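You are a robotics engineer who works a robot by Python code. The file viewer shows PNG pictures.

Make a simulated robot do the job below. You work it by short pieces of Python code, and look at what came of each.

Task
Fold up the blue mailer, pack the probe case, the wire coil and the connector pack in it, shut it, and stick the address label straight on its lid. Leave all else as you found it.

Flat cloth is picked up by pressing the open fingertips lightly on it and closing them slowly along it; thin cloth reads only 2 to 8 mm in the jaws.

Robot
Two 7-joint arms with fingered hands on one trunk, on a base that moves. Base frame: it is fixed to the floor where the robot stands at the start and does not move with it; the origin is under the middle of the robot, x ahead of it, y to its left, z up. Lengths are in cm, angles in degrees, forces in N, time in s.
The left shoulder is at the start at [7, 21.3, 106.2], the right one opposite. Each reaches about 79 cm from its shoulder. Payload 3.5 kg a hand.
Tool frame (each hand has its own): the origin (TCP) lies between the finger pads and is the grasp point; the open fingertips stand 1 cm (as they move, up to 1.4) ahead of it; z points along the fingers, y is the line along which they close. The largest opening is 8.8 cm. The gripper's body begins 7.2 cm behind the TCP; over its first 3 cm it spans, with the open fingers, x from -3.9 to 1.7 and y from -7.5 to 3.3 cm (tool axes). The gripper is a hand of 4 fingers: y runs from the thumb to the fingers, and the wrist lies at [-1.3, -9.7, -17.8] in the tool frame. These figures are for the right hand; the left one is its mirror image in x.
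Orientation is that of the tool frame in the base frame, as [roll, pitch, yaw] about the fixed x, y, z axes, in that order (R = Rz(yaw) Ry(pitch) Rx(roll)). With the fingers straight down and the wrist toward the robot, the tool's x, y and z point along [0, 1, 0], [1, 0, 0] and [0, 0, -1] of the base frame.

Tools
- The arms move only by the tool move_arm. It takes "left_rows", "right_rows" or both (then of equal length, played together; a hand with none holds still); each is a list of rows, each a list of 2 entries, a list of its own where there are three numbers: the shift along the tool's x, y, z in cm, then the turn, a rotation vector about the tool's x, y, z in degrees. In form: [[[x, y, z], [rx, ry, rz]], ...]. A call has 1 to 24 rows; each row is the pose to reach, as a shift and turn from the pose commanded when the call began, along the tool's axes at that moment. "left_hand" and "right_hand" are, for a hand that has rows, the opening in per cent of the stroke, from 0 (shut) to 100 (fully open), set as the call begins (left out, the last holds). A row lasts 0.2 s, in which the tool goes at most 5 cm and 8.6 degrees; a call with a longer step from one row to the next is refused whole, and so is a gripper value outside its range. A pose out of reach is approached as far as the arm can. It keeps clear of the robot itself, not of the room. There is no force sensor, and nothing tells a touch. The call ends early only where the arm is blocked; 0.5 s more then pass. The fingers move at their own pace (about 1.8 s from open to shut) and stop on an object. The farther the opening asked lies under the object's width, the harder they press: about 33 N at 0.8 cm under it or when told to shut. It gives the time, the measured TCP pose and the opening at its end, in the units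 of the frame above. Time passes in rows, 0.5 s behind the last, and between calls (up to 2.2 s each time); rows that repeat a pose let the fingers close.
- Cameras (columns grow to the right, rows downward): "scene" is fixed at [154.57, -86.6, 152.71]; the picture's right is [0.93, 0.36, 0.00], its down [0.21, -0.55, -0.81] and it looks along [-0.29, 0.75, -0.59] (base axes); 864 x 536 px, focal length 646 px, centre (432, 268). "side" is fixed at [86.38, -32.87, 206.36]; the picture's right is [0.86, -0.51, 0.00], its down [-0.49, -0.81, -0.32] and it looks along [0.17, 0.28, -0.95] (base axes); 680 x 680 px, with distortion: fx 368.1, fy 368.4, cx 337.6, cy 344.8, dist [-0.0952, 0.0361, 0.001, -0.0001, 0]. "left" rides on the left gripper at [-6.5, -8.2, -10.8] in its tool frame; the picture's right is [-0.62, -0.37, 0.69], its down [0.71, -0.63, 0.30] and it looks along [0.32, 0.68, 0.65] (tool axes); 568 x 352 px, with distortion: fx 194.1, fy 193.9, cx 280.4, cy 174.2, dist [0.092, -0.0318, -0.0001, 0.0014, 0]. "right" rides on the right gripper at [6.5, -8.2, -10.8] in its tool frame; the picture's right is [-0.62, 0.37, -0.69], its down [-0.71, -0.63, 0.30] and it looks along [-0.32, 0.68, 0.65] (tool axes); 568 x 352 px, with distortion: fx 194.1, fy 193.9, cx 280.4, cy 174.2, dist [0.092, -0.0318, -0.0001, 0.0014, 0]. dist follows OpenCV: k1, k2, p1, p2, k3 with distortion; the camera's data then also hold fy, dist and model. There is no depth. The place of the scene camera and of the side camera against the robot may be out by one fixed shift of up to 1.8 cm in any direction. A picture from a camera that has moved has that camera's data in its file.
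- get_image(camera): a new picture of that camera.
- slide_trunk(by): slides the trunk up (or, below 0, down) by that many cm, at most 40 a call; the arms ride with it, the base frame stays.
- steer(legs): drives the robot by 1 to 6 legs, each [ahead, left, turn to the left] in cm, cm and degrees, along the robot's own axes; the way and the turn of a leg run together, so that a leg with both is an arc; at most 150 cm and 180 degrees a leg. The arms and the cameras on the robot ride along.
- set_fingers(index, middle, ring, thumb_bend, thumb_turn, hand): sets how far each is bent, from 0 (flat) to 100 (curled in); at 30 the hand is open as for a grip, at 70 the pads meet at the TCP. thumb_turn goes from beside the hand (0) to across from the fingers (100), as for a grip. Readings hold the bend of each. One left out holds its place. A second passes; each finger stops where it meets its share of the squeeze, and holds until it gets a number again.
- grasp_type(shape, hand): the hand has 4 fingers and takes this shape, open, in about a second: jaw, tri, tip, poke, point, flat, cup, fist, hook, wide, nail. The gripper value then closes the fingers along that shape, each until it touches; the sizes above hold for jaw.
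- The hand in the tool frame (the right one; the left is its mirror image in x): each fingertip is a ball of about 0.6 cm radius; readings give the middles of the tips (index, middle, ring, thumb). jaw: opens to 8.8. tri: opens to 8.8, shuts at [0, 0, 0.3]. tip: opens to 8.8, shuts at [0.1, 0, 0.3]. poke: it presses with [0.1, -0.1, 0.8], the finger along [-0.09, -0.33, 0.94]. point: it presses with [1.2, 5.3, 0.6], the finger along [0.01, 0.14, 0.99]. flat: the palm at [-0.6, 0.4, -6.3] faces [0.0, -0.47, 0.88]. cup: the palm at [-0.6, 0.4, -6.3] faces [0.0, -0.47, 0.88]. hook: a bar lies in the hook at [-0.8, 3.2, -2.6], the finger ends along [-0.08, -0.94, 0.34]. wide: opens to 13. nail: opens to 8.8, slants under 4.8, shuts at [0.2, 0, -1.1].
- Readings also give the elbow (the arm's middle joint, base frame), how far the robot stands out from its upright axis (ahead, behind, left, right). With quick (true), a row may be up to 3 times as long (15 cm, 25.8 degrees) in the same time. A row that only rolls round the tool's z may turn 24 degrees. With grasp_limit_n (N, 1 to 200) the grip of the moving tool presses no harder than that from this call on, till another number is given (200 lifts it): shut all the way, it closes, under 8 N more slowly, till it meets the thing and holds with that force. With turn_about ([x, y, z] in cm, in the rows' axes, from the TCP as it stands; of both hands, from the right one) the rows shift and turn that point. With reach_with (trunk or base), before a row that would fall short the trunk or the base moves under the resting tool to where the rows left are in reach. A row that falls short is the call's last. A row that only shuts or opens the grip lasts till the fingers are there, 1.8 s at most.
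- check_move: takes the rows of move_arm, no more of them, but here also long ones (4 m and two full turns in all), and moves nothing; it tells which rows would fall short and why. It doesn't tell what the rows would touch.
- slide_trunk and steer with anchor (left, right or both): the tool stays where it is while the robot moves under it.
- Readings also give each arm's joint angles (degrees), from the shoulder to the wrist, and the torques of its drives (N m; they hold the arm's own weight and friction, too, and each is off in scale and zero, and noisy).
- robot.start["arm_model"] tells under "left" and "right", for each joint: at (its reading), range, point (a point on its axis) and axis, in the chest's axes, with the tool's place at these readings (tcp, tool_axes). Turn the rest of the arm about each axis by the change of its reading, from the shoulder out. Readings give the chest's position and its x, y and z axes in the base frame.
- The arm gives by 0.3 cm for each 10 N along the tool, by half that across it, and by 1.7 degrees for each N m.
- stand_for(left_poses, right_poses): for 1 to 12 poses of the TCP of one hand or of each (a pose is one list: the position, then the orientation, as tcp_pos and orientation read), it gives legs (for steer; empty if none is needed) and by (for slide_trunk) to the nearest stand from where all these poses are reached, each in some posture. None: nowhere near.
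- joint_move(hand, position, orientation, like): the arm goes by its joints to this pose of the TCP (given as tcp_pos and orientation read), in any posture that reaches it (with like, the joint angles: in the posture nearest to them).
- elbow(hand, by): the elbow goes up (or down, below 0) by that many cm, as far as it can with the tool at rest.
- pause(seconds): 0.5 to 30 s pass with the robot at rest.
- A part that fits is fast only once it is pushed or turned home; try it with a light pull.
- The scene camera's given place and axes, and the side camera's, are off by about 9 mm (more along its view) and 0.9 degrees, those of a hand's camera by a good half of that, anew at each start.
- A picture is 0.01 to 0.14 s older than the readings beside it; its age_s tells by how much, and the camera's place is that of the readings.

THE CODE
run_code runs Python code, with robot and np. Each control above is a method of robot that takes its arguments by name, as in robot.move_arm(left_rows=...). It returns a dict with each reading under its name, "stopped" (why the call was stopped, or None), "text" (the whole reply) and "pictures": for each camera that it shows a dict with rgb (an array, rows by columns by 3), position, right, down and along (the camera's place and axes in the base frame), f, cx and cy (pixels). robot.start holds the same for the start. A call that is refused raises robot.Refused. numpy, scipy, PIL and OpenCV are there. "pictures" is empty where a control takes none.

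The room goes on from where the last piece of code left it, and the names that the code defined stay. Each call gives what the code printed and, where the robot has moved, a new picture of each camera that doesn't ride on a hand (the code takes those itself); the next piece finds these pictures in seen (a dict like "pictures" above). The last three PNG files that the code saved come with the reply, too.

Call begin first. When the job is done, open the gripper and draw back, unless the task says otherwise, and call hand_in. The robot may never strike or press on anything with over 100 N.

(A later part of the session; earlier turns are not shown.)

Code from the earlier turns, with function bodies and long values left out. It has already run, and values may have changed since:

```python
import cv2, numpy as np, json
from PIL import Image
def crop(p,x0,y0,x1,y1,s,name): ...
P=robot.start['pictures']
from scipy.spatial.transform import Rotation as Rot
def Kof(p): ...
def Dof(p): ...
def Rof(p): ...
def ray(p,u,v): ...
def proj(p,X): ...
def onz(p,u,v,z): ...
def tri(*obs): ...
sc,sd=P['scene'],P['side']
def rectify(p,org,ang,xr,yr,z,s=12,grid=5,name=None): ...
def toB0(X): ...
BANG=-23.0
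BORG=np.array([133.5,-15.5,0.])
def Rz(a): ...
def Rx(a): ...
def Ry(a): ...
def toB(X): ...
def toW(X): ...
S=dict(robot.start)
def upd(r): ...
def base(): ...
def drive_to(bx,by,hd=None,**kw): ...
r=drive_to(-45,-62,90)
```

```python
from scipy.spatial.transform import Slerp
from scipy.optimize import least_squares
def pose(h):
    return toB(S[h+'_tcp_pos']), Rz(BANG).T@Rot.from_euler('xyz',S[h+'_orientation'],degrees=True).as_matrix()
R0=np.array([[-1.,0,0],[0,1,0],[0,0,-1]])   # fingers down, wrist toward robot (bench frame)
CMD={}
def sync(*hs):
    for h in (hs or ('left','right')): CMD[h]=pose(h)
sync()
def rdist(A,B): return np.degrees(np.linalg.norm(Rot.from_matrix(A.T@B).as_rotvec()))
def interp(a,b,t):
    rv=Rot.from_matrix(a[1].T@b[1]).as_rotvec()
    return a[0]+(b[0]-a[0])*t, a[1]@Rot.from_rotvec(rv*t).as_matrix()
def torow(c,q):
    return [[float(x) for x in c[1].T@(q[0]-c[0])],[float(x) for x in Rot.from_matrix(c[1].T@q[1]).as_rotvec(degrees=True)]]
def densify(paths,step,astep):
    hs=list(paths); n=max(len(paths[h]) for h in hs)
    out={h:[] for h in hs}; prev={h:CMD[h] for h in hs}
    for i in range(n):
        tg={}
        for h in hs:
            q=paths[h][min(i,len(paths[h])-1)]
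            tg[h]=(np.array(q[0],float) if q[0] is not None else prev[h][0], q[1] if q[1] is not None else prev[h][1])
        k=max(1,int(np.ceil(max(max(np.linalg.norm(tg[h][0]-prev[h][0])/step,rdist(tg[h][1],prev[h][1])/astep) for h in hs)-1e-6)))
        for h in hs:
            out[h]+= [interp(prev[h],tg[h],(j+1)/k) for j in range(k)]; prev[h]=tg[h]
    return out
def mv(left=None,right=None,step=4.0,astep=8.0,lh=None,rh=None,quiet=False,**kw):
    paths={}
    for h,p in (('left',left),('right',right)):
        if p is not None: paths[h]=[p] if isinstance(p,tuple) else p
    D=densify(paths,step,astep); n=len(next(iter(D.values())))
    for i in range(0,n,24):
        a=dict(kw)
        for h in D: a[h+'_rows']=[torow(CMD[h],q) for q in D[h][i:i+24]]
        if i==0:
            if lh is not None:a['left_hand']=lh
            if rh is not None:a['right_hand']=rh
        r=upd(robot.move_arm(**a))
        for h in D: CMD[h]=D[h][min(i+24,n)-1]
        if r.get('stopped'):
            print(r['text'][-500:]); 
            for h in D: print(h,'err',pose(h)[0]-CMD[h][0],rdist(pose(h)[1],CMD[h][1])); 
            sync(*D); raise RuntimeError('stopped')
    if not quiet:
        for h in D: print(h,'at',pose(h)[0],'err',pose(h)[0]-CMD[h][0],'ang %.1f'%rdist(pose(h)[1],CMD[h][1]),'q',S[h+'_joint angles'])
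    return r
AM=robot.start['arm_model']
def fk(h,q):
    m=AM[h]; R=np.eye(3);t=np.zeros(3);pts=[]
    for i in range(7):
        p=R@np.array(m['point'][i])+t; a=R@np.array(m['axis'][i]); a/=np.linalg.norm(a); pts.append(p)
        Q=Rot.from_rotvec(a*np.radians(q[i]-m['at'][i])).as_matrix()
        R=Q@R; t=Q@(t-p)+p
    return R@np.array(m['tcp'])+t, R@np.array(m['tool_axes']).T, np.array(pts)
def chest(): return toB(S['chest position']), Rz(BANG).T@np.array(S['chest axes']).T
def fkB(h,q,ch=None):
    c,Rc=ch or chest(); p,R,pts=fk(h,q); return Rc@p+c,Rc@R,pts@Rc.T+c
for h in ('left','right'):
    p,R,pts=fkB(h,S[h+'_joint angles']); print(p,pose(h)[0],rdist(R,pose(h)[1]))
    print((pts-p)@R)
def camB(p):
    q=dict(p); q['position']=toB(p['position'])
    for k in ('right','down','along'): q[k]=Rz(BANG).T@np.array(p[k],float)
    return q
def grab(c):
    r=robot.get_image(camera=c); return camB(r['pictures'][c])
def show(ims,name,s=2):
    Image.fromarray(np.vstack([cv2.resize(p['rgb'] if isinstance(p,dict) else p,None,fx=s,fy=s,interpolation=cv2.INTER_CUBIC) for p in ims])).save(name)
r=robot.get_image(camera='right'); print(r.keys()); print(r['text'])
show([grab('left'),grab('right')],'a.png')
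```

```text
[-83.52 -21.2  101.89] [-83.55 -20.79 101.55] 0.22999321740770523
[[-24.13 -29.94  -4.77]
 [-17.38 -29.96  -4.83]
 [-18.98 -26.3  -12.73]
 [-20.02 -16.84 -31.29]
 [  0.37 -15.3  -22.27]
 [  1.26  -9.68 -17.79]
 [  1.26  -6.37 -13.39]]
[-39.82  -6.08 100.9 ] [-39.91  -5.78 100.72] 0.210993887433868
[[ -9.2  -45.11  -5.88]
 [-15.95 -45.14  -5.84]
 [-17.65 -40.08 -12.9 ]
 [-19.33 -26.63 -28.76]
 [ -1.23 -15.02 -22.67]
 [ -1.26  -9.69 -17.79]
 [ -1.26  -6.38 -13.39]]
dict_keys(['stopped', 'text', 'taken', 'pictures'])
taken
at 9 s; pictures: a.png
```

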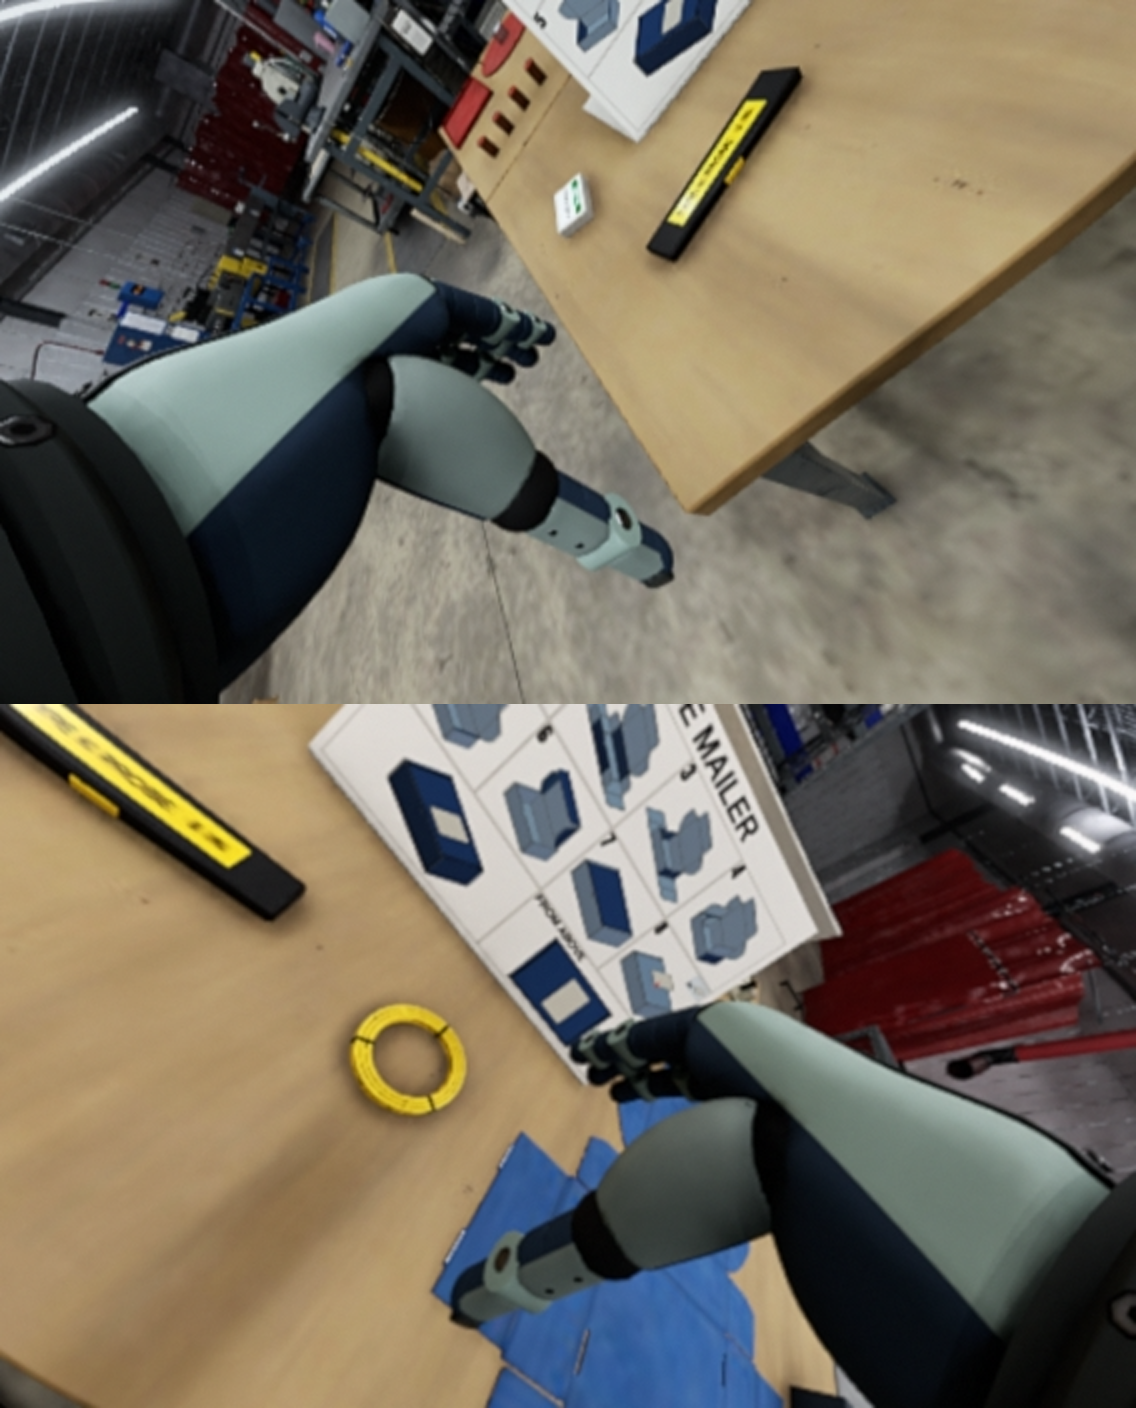

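```python
scB,sdB=camB(sc),camB(sd)
C=[tri((scB,*a),(sdB,*b))[0] for a,b in [((357.5,55),(215,251.5)),((497,106),(347,237.5)),((441,253),(350.5,313.5)),((315,180),(237,325))]]
print(np.array(C))
upd(robot.grasp_type(shape='fist',hand='right'))
print(S['right_fingertips'],S['right_bend'])
mv(right=([-36,4,101],R0))
a=grab('right')
def rectq(p,C,s=30,name=None):
    ex=(C[2]-C[3]);w=np.linalg.norm(ex);ex/=w
    ey=C[0]-C[3];ey-=ex*(ey@ex);hh=np.linalg.norm(ey);ey/=hh
    X,Y=np.meshgrid(np.arange(-2,w+2,1/s),np.arange(hh+2,-2,-1/s))
    W=C[3]+X[...,None]*ex+Y[...,None]*ey
    uv=proj(p,W.reshape(-1,3)).reshape(X.shape+(2,)).astype(np.float32)
    im=cv2.remap(p['rgb'],uv[...,0],uv[...,1],cv2.INTER_CUBIC)
    if name: Image.fromarray(im).save(name)
    return im
rectq(a,C,name='a.png'); rectq(scB,C,name='b.png'); show([a],'c.png')
```

```text
[[-66.66  36.04 105.81]
 [-24.24  34.33 106.43]
 [-24.38  19.36  80.21]
 [-66.82  20.83  79.85]]
[[0.46, -0.61, -4.52], [-0.79, -0.59, -4.55], [-2.1, -0.88, -4.93], [1.8, 1.62, -1.57]] [97.0, 98.0, 98.0, 88.0, 63.0]
right at [-35.77   4.12 100.76] err [ 0.23  0.12 -0.24] ang 0.2 q [137.9, 8.1, 45.5, 77.3, 48.9, -17.1, -17.7]
at 12 s; pictures: scene, side, a.png, b.png, c.png
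```

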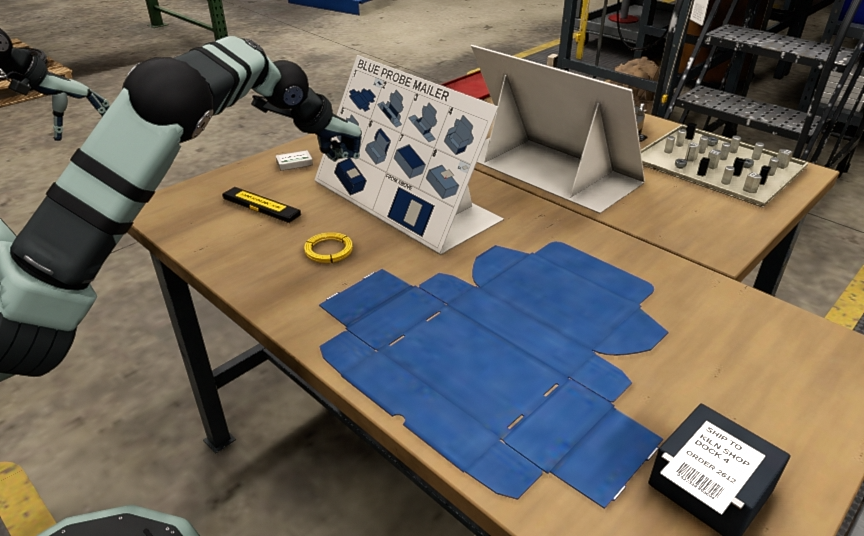

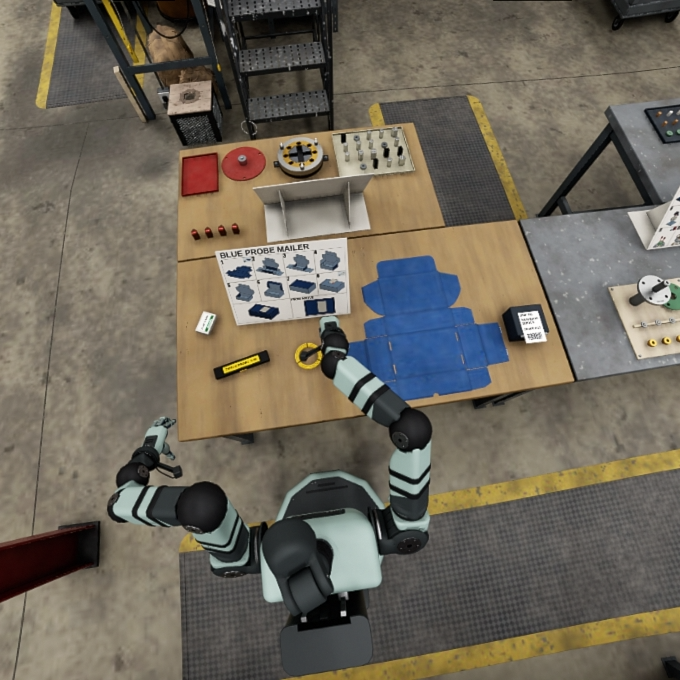

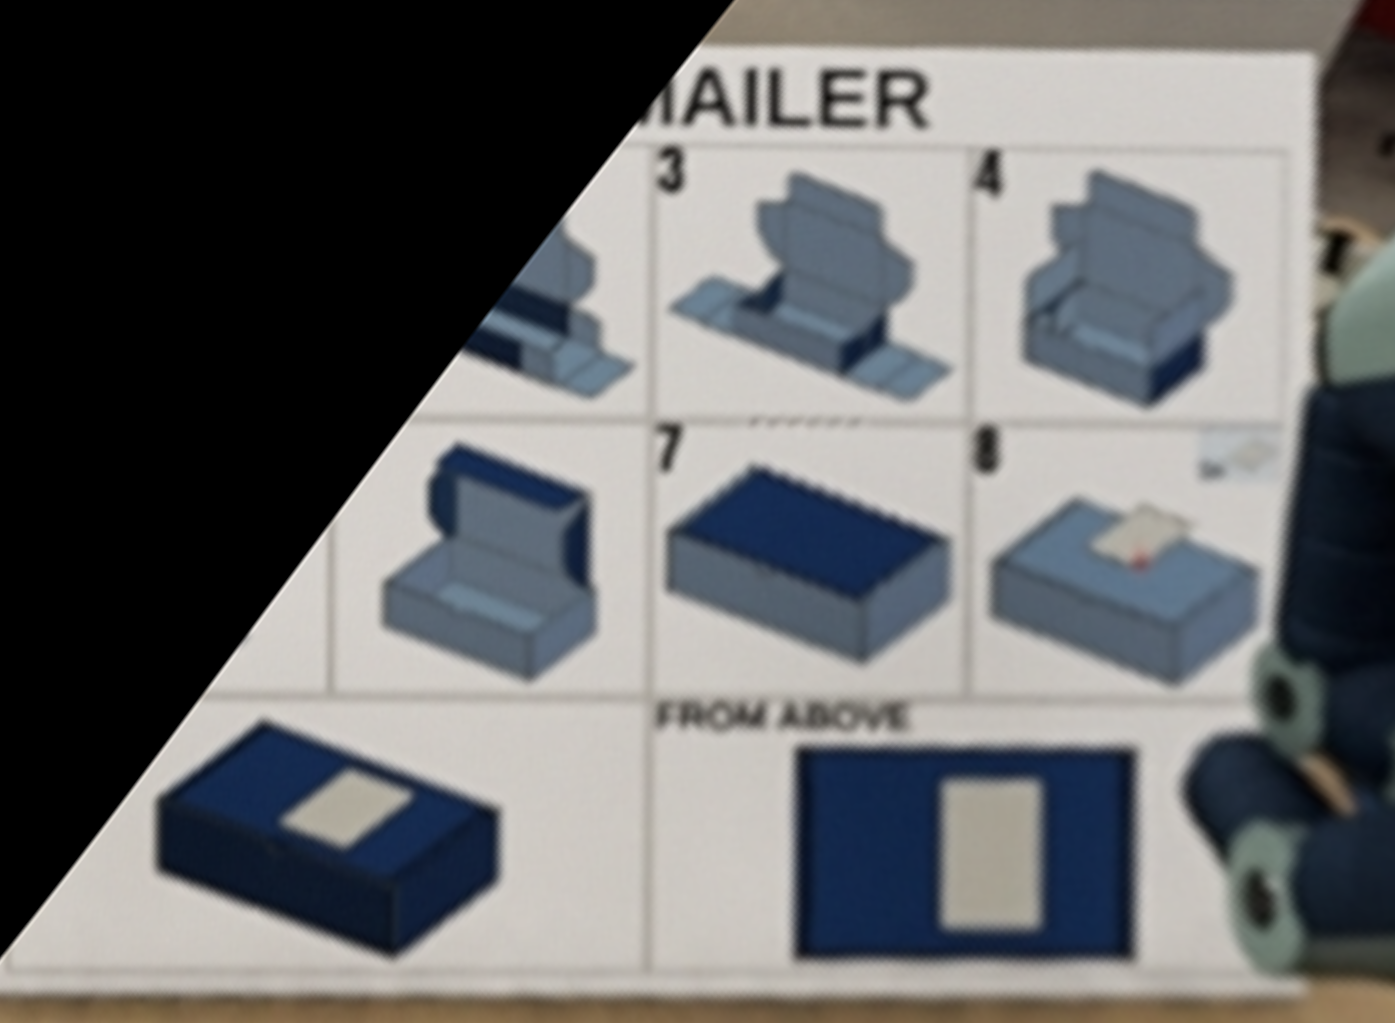

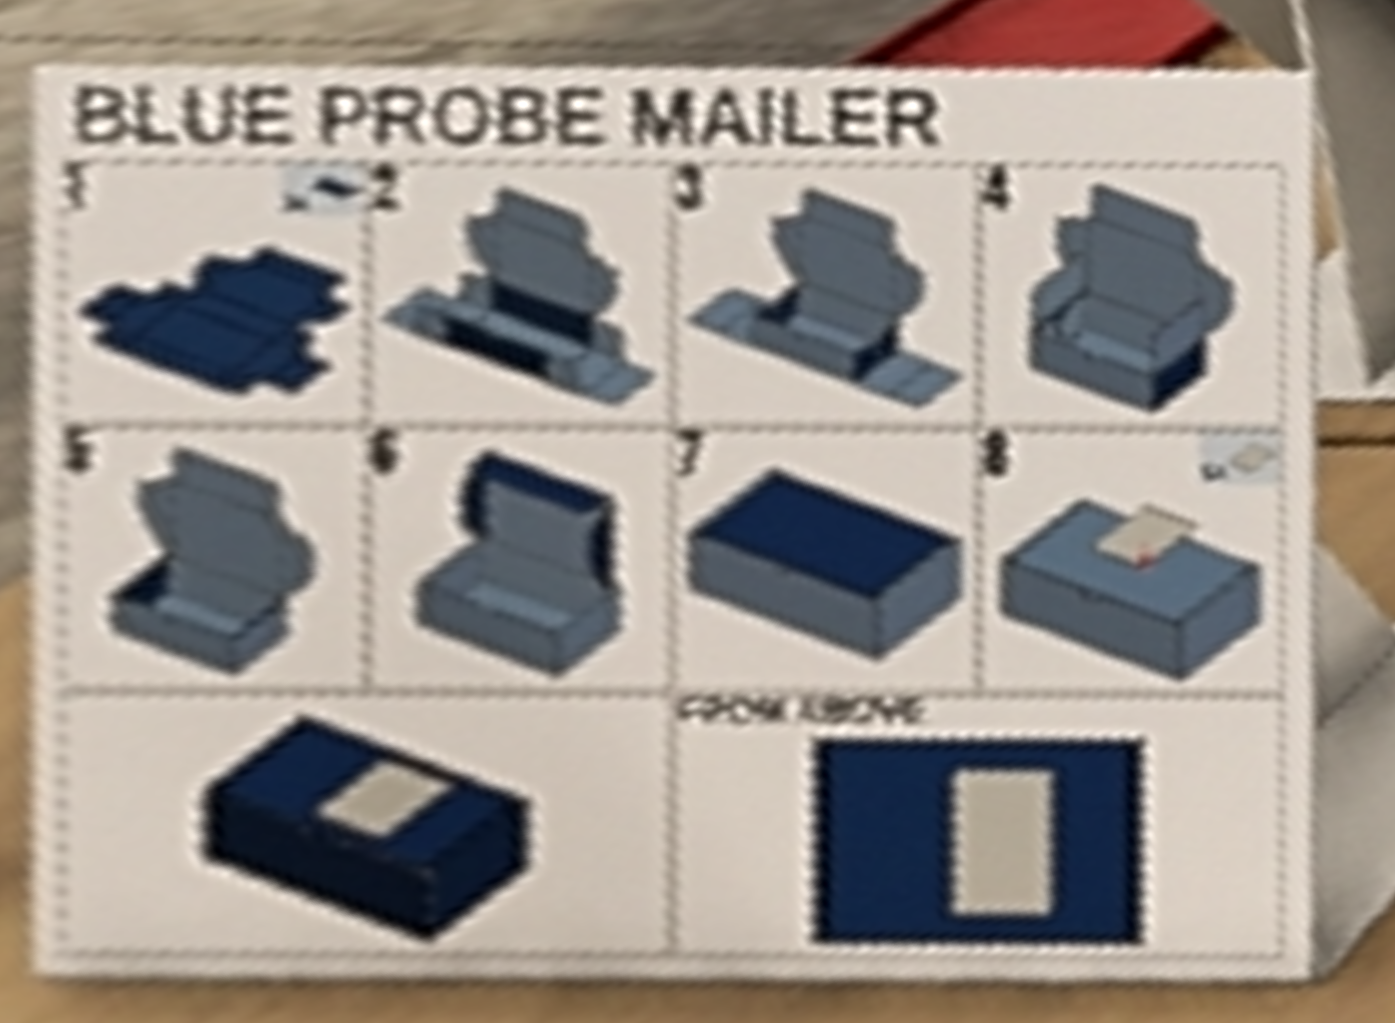

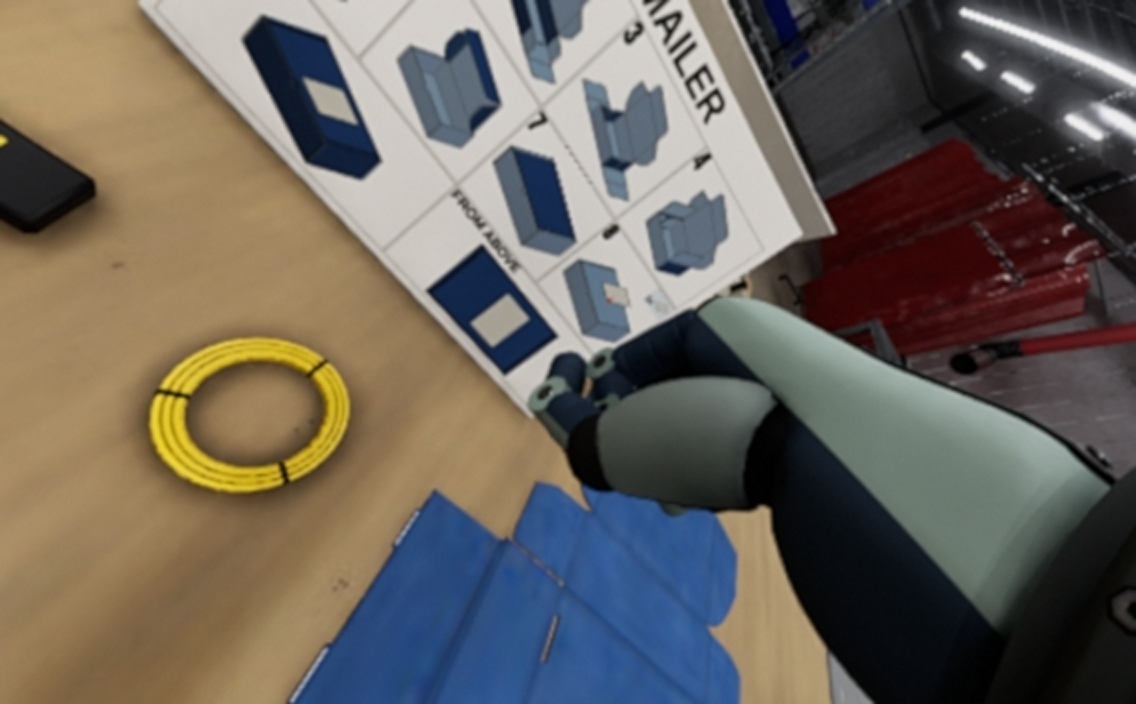

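```python
mv(right=([-28,-18,103],R0),left=([-62,-18,103],R0))
r=drive_to(0,-50,90); sync(); print(S['chest axes'],S['chest position'],S['stands out'],pose('left')[0],pose('right')[0])
FK={}
for b in (0,10,20,30,40,50,60,70,80,90,100):
    upd(robot.set_fingers(index=b,middle=b,ring=b,thumb_bend=0,thumb_turn=0,hand='right'))
    FK[b]=np.array(S['right_fingertips']); print(b,S['right_bend'],S['right_fingertips'])
```

```text
left at [-75.91 -20.05 101.85] err [-13.91  -2.05  -1.15] ang 1.1 q [170.3, -19.4, -55.7, 135.3, -51.4, -15.0, -18.9]
right at [-31.74  -7.08 101.6 ] err [-3.74 10.92 -1.4 ] ang 0.2 q [153.2, 23.6, 48.0, 110.7, 53.0, -10.2, -7.8]
base [ -0.42 -49.98  89.9 ]
[[0.3914, 0.9195, -0.0358], [-0.9201, 0.3916, -0.0009], [0.0132, 0.0332, 0.9994]] [115.12, -57.51, 106.44] [58.2, 26.4, 37.2, 38.1] [-31.4   -7.84 101.88] [ 12.71   4.82 101.48]
0 [44.0, 34.0, 40.0, 9.0, 9.0] [[0.72, 3.92, -0.9], [-0.89, 4.78, -0.41], [-2.45, 4.03, -0.73], [8.74, -4.29, -5.98]]
10 [22.0, 12.0, 14.0, 5.0, 0.0] [[0.74, 6.14, -0.61], [-0.92, 7.46, -0.54], [-2.5, 6.85, -0.87], [9.0, -3.64, -7.51]]
20 [21.0, 20.0, 19.0, 5.0, 0.0] [[0.58, 6.15, -0.23], [-0.97, 6.49, 0.01], [-2.54, 6.28, -0.51], [9.0, -3.64, -7.51]]
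30 [30.0, 30.0, 30.0, 5.0, 0.0] [[0.48, 4.97, 0.23], [-0.92, 5.08, 0.33], [-2.23, 5.11, -0.01], [9.0, -3.64, -7.51]]
40 [39.0, 40.0, 40.0, 4.0, 0.0] [[0.49, 4.04, 0.34], [-0.94, 3.93, 0.26], [-2.28, 4.09, -0.04], [9.0, -3.64, -7.51]]
50 [50.0, 50.0, 50.0, 4.0, 0.0] [[0.47, 2.85, 0.31], [-0.92, 2.79, 0.33], [-2.34, 2.95, 0.02], [8.93, -3.79, -7.51]]
60 [60.0, 60.0, 60.0, 4.0, 0.0] [[0.51, 1.68, 0.29], [-0.93, 1.72, 0.23], [-2.34, 1.69, -0.02], [8.93, -3.79, -7.51]]
70 [70.0, 69.0, 70.0, 4.0, 0.0] [[0.47, 0.65, 0.26], [-0.9, 0.56, 0.34], [-2.3, 0.61, 0.05], [8.93, -3.79, -7.51]]
80 [80.0, 80.0, 80.0, 3.0, 0.0] [[0.33, -0.97, -1.11], [-0.8, -0.81, -1.4], [-2.14, -0.93, -1.68], [8.93, -3.79, -7.51]]
90 [90.0, 90.0, 90.0, 3.0, 0.0] [[0.31, -1.29, -3.19], [-0.83, -1.14, -3.33], [-2.03, -1.4, -3.55], [8.93, -3.79, -7.51]]
100 [99.0, 100.0, 100.0, 3.0, 0.0] [[0.35, -0.58, -4.75], [-0.81, -0.46, -4.76], [-2.12, -0.82, -5.27], [8.93, -3.79, -7.51]]
at 30 s; pictures: scene, side
```

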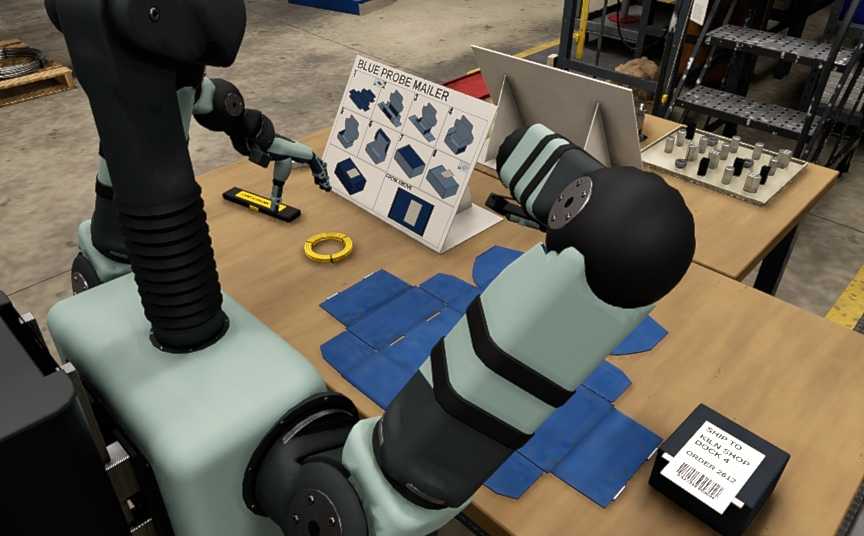

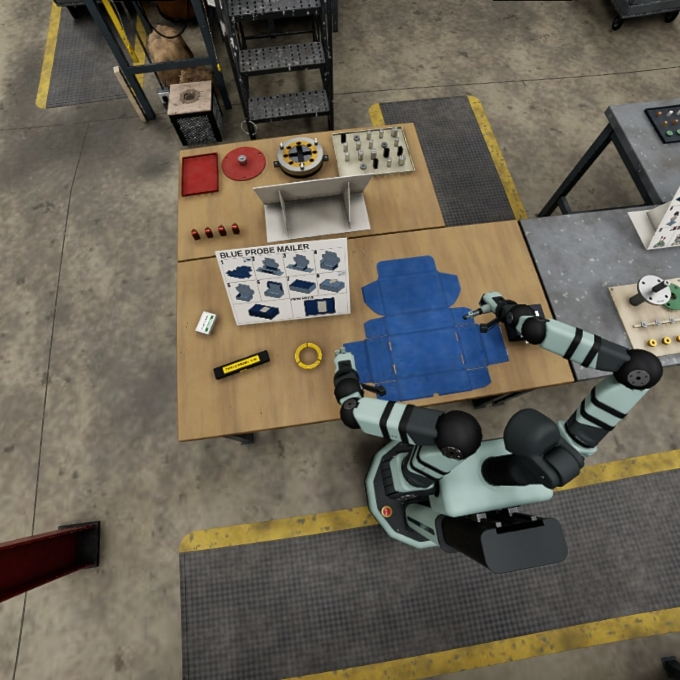

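```python
def mv(left=None,right=None,step=4.0,astep=8.0,lh=None,rh=None,quiet=False,tol=1.5,**kw):
    paths={}
    for h,p in (('left',left),('right',right)):
        if p is not None: paths[h]=[p] if isinstance(p,tuple) else p
    D=densify(paths,step,astep); n=len(next(iter(D.values())))
    for i in range(0,n,24):
        a=dict(kw)
        for h in D: a[h+'_rows']=[torow(CMD[h],q) for q in D[h][i:i+24]]
        if i==0:
            if lh is not None:a['left_hand']=lh
            if rh is not None:a['right_hand']=rh
        r=upd(robot.move_arm(**a))
        for h in D: CMD[h]=D[h][min(i+24,n)-1]
        bad=r.get('stopped') or any(np.linalg.norm(pose(h)[0]-CMD[h][0])>tol or rdist(pose(h)[1],CMD[h][1])>5 for h in D)
        extra=[l for l in r['text'].split('\n') if l.split(':')[0] not in r]
        if extra: print('TEXT',extra)
        if bad:
            print({k:v for k,v in r.items() if k not in robot.start})
            for h in D: print(h,'at',pose(h)[0],'err',pose(h)[0]-CMD[h][0],rdist(pose(h)[1],CMD[h][1]),S[h+'_joint angles']); 
            sync(*D); raise RuntimeError('short/stopped')
    if not quiet:
        for h in D: print(h,'at',pose(h)[0],'err',pose(h)[0]-CMD[h][0],'ang %.1f'%rdist(pose(h)[1],CMD[h][1]),'q',S[h+'_joint angles'])
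    return r
upd(robot.slide_trunk(by=15)); sync(); print(pose('left')[0],pose('right')[0],chest()[0])
upd(robot.set_fingers(index=0,middle=0,ring=0,hand='right'));upd(robot.pause(seconds=1.5));print(S['right_bend'],S['right_fingertips'])
for tt in (0,50,100):
    for tb in (0,30,70,100):
        upd(robot.set_fingers(thumb_bend=tb,thumb_turn=tt,hand='right'));upd(robot.pause(seconds=1));print(tb,tt,S['right_bend'][3:],S['right_fingertips'][3])
for sh in ('poke','point','flat','cup','hook','wide','tip','tri','nail'):
    upd(robot.grasp_type(shape=sh,hand='right'));upd(robot.pause(seconds=1));print(sh,S['right_bend'],S['right_fingertips'],S['right_gripper_width'])
```

```text
[-31.27  -7.64 116.69] [ 12.74   4.85 116.67] [ -0.49 -45.23 121.32]
[21.0, 17.0, 20.0, 2.0, 0.0] [[0.71, 6.34, -1.08], [-0.95, 6.86, -0.53], [-2.6, 6.28, -0.95], [8.93, -3.79, -7.51]]
0 0 [2.0, 0.0] [8.93, -3.79, -7.51]
30 0 [36.0, 4.0] [9.13, -2.42, -6.72]
70 0 [76.0, 17.0] [7.64, 1.35, -4.99]
100 0 [96.0, 0.0] [3.43, 3.84, -4.5]
0 50 [6.0, 51.0] [6.02, -6.19, -2.7]
30 50 [31.0, 51.0] [6.09, -4.74, -1.83]
70 50 [76.0, 37.0] [5.06, -0.81, -1.06]
100 50 [100.0, 8.0] [3.13, 3.3, -3.86]
0 100 [5.0, 95.0] [0.27, -6.51, -0.52]
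30 100 [32.0, 100.0] [-0.02, -5.05, 0.05]
70 100 [32.0, 100.0] [-0.1, -1.24, 0.43]
100 100 [98.0, 38.0] [1.97, 2.95, -2.99]
poke [71.0, 93.0, 95.0, 100.0, 100.0] [[0.28, -0.14, 0.22], [-0.81, -0.28, -3.92], [-2.08, -0.6, -4.64], [0.53, -0.28, -3.42]] 0.0
point [29.0, 100.0, 100.0, 98.0, 87.0] [[1.11, 4.9, 0.2], [-0.79, -0.61, -4.84], [-2.09, -0.82, -5.31], [1.47, 2.62, -2.33]] 0.0
flat [1.0, 0.0, 0.0, 70.0, 0.0] [[0.84, 7.8, -1.68], [-0.84, 9.0, -1.72], [-2.87, 8.2, -1.93], [3.38, 4.78, -3.89]] 0.0
cup [0.0, 0.0, 0.0, 34.0, 24.0] [[1.6, 8.1, -2.09], [-0.78, 9.18, -2.01], [-3.14, 8.39, -2.22], [4.45, 3.41, -2.87]] 6.0
hook [59.0, 53.0, 58.0, 73.0, 14.0] [[0.75, 2.85, -1.43], [-0.95, 3.12, -0.76], [-2.43, 2.6, -1.28], [4.04, 4.18, -3.47]] 3.99
wide [13.0, 16.0, 12.0, 0.0, 100.0] [[0.56, 7.18, -1.3], [-0.85, 6.95, -1.09], [-2.3, 7.09, -1.33], [-0.08, -7.07, -1.31]] 13.0
tip [31.0, 93.0, 95.0, 30.0, 97.0] [[-0.09, 4.77, 0.17], [-0.8, -0.33, -3.93], [-2.13, -0.62, -4.58], [0.14, -5.09, 0.07]] 8.62
tri [30.0, 30.0, 95.0, 33.0, 97.0] [[0.69, 5.01, 0.2], [-0.82, 5.01, 0.29], [-2.13, -0.62, -4.58], [0.14, -5.09, 0.07]] 8.77
nail [31.0, 93.0, 95.0, 30.0, 97.0] [[0.01, 4.87, 0.25], [-0.67, -0.28, -3.87], [-2.13, -0.62, -4.58], [-0.03, -5.03, 0.07]] 8.29
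at 80 s; pictures: scene, side
```

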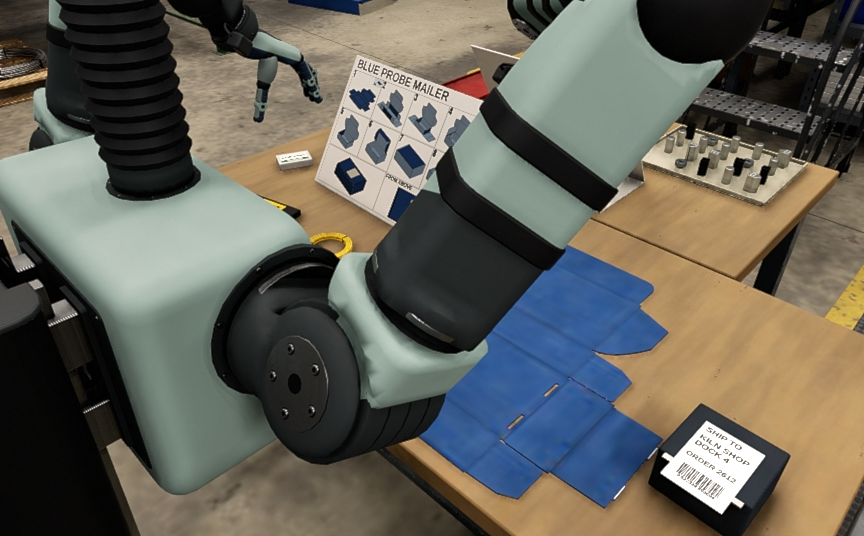

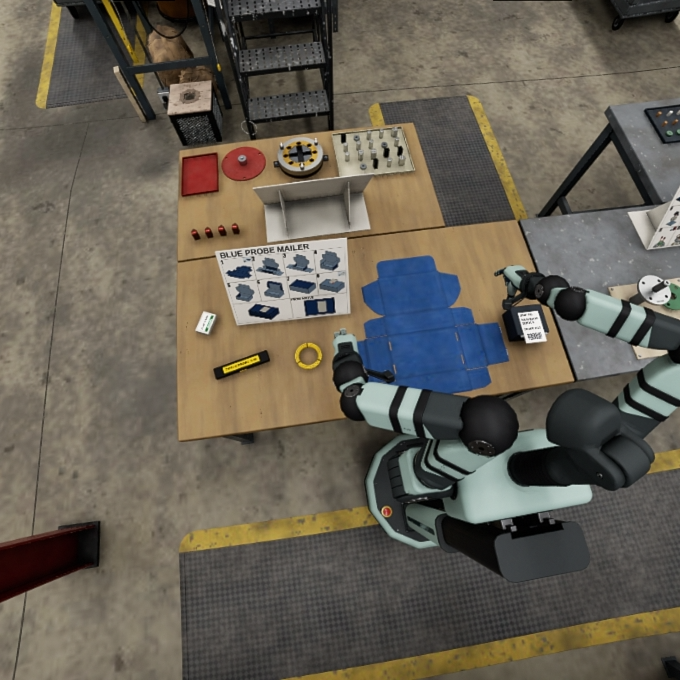

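```python
upd(robot.grasp_type(shape='nail',hand='left'))
mv(left=([-14,-4,96],R0),right=([8,4,96],R0))
L1,R1=grab('left'),grab('right'); sd1=grab('side')
show([L1,R1],'a.png',2.4)
def pick(p,X,w,s,name=None,marks=None):
    u,v=proj(p,X)[0]; x0,y0=int(u-w),int(v-w)
    im=np.array(Image.fromarray(p['rgb']).crop((x0,y0,x0+2*w,y0+2*w)).resize((int(2*w*s),int(2*w*s)),Image.BICUBIC))
    if marks is not None:
        for m in proj(p,marks): cv2.circle(im,(int((m[0]-x0+.5)*s),int((m[1]-y0+.5)*s)),3,(255,0,0),1)
    if name: Image.fromarray(im).save(name)
    return im
def tips(h):
    p,R=pose(h); return p+np.array(S[h+'_fingertips'])@R.T
rectify(L1,(0,0),0,(-35,35),(-25,45),80.2,s=15,name='b.png');rectify(R1,(0,0),0,(-35,35),(-25,45),80.2,s=15,name='c.png');
```

```text
left at [-14.03  -4.19  95.96] err [-0.03 -0.19 -0.04] ang 0.3 q [145.9, -13.1, 13.7, 138.3, 11.3, 31.3, 22.1]
right at [ 8.06  3.94 95.91] err [ 0.06 -0.06 -0.09] ang 0.4 q [126.0, 11.3, 43.1, 116.0, 46.1, 21.7, 7.0]
at 83 s; pictures: scene, side, a.png, b.png, c.png
```

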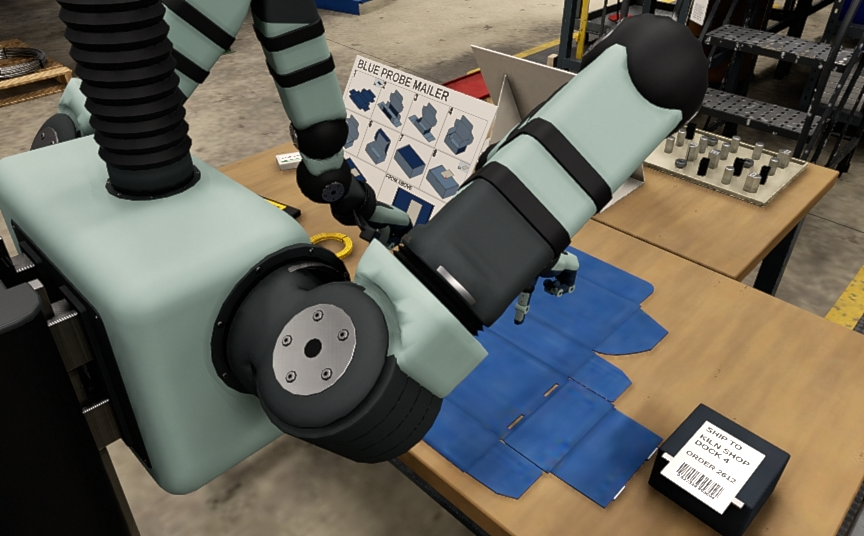

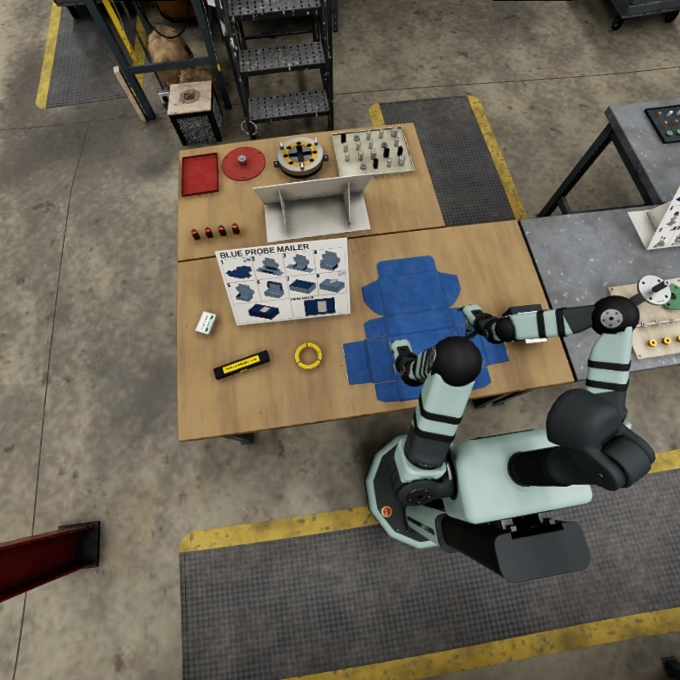

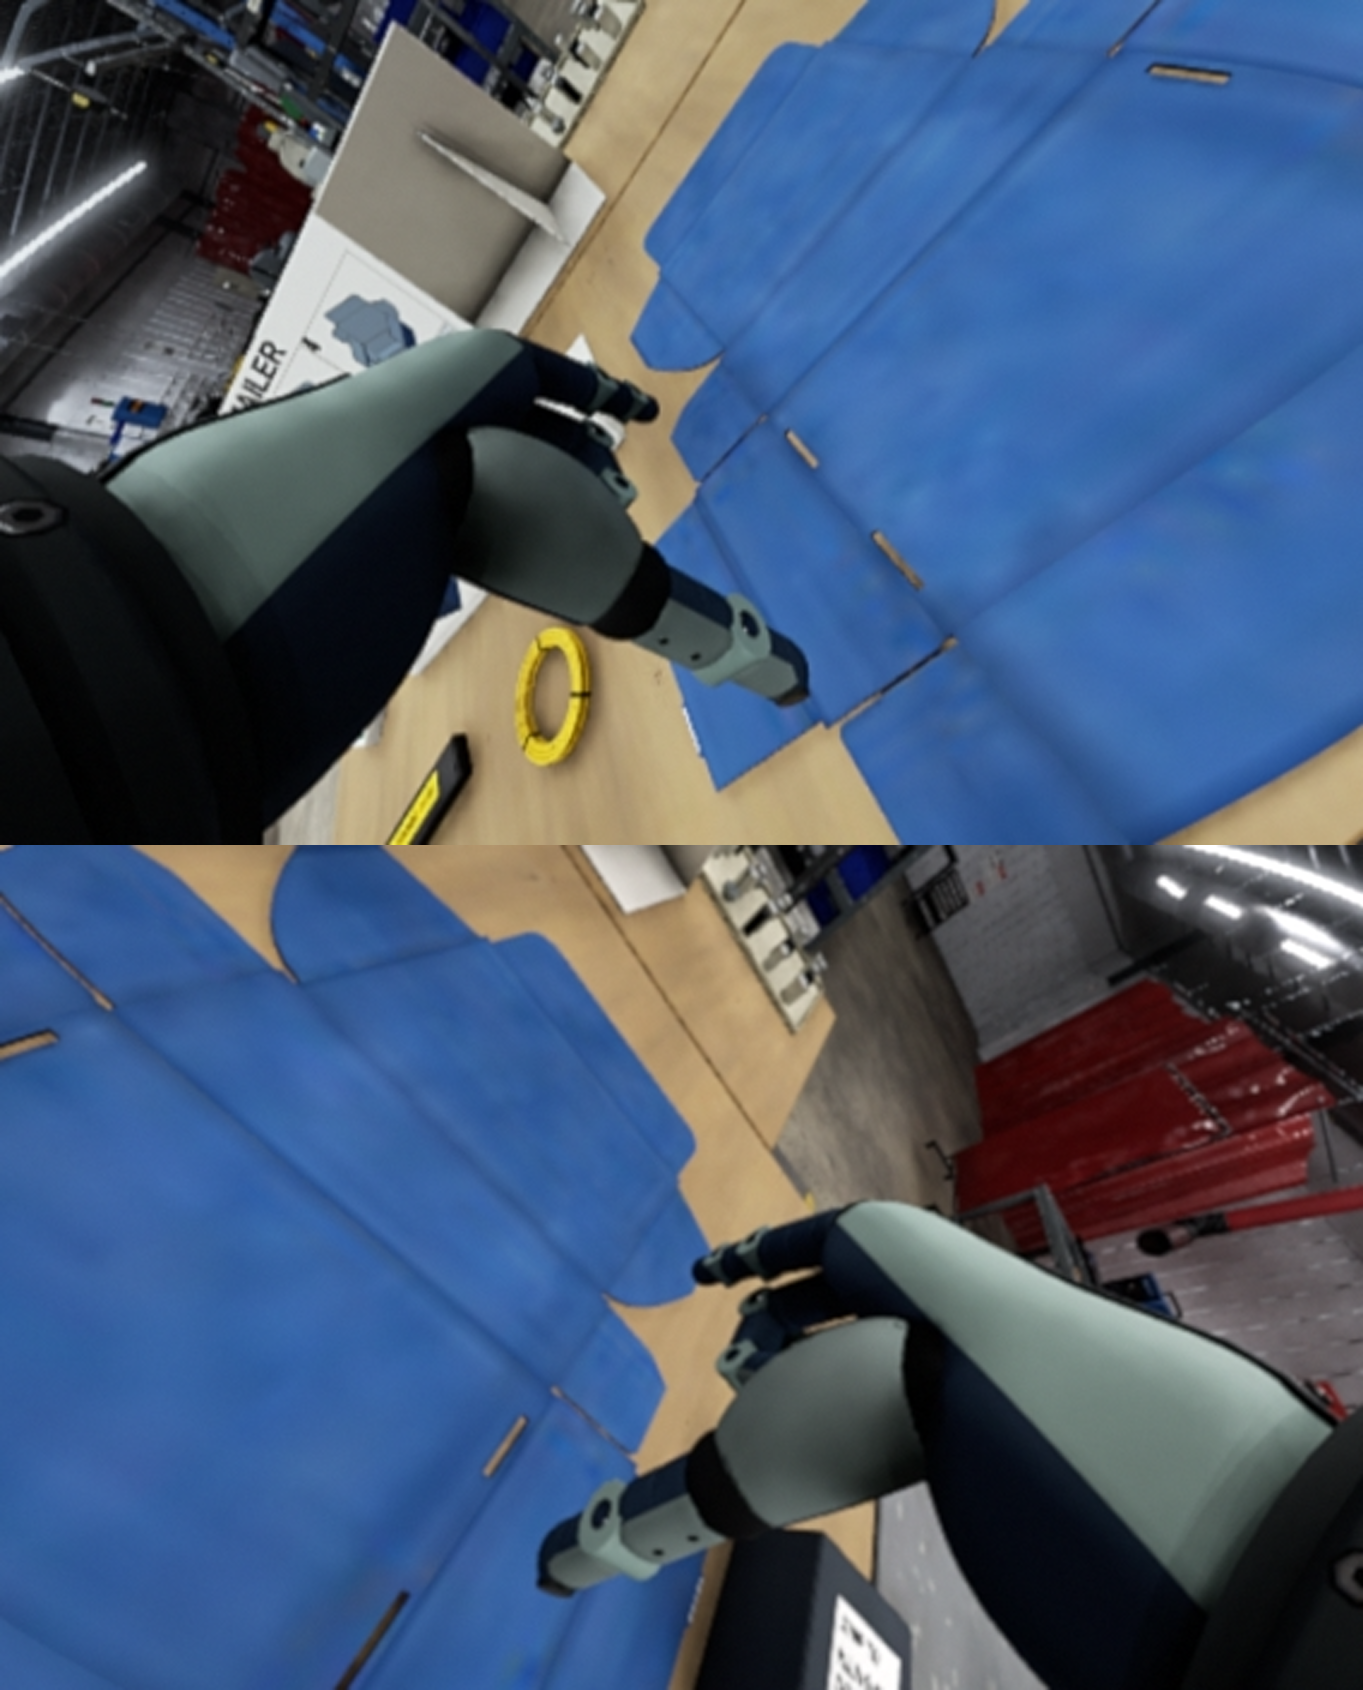

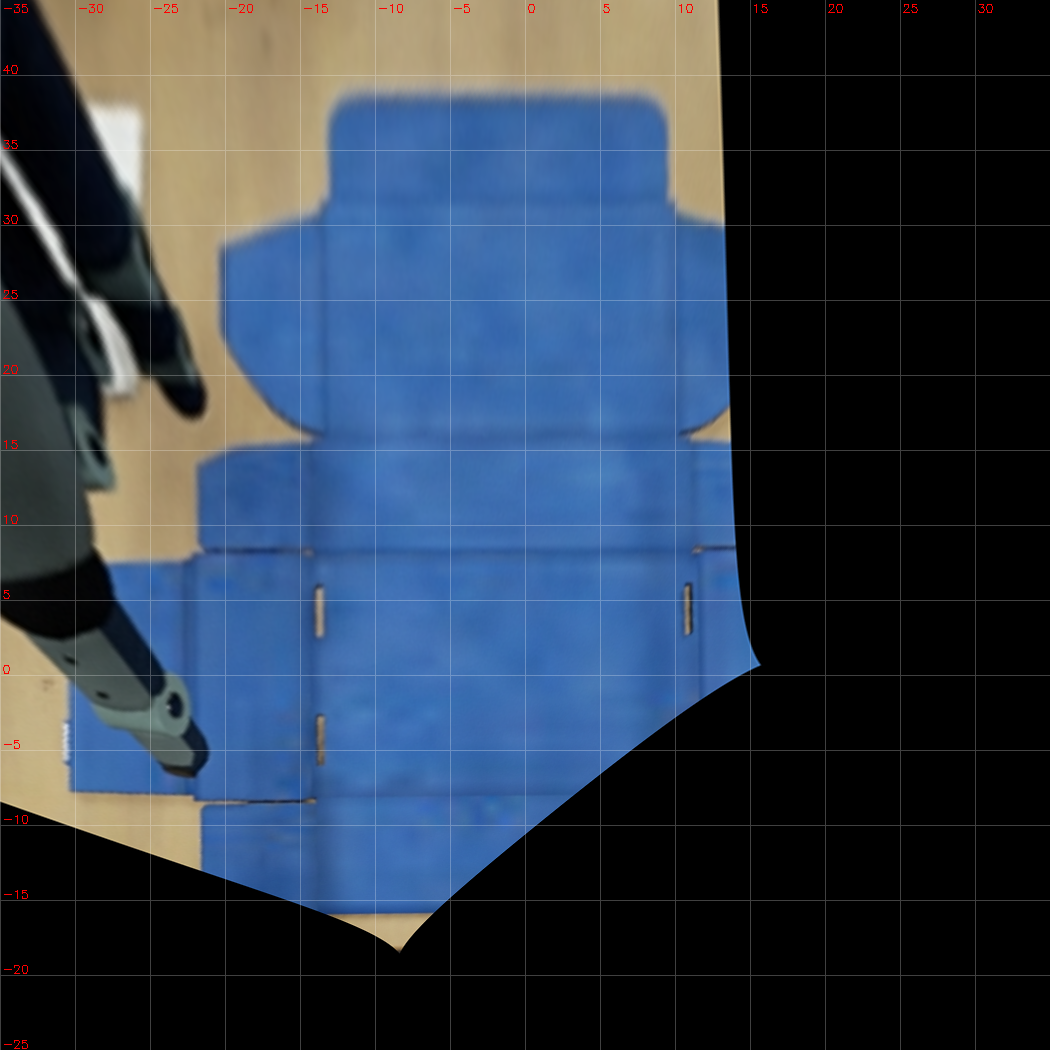

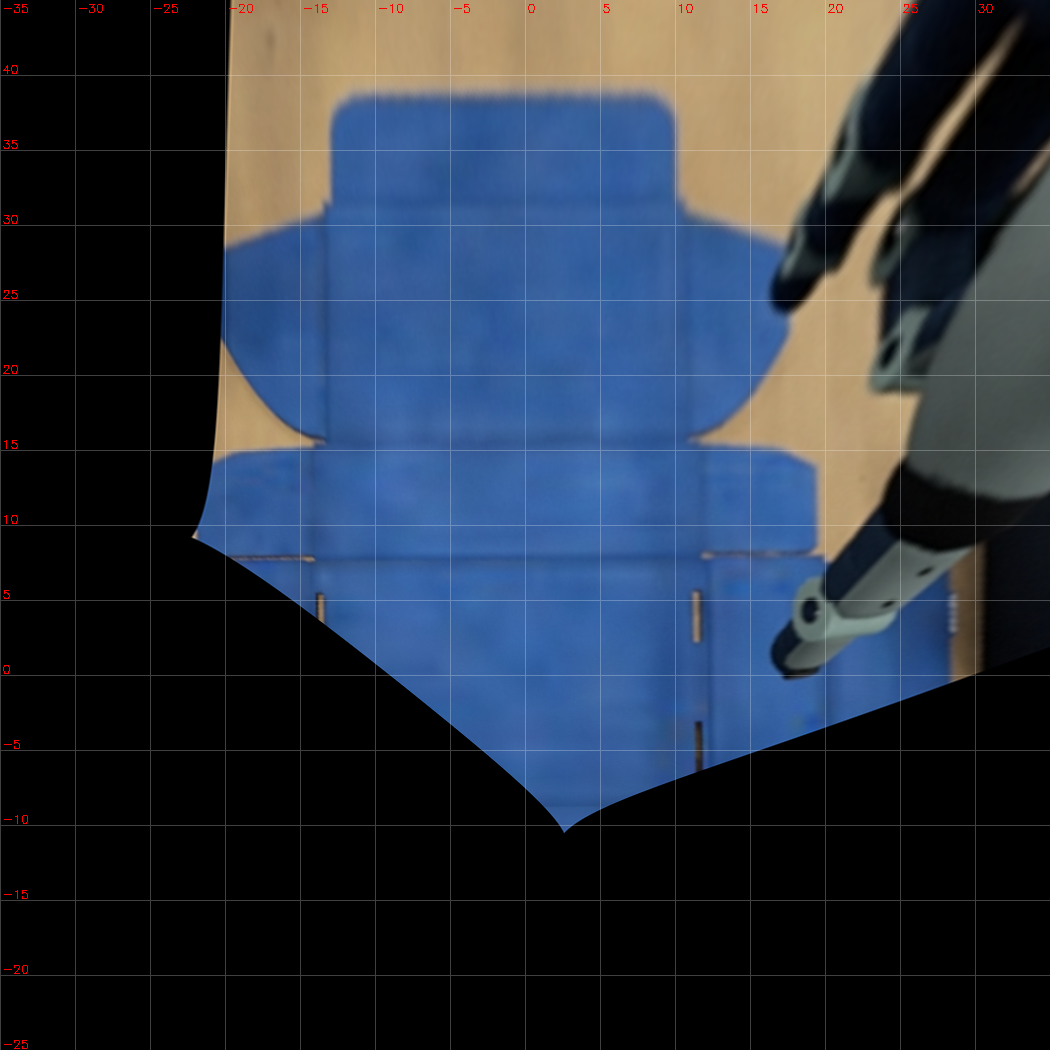

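```python
def chk(left=None,right=None):
    a={}
    for h,p in (('left',left),('right',right)):
        if p is not None:
            p=[p] if isinstance(p,tuple) else p
            a[h+'_rows']=[torow(CMD[h],(np.array(q[0],float),q[1])) for q in p]
    try: r=robot.check_move(**a); print(r['text'])
    except robot.Refused as e: print('refused',e)
def ori(z,y):
    z=np.array(z,float);z/=np.linalg.norm(z);y=np.array(y,float);y-=z*(y@z);y/=np.linalg.norm(y);return np.array([np.cross(y,z),y,z]).T
RLs=ori([1,0,0],[0,1,0])
chk(left=([-4,6,92],RLs),right=([6,4,98],R0))
```

```text
every row is in reach
left fingertips at the last pose, as now bent (base frame): [[134.0, -4.2, 92.0], [128.2, -7.4, 91.2], [127.5, -7.4, 89.8], [130.1, -13.3, 91.9]]
right fingertips at the last pose, as now bent (base frame): [[142.5, -9.6, 97.8], [141.1, -14.7, 101.9], [142.3, -15.5, 102.6], [138.6, -18.9, 97.9]]
at 83 s; pictures: scene, side
```

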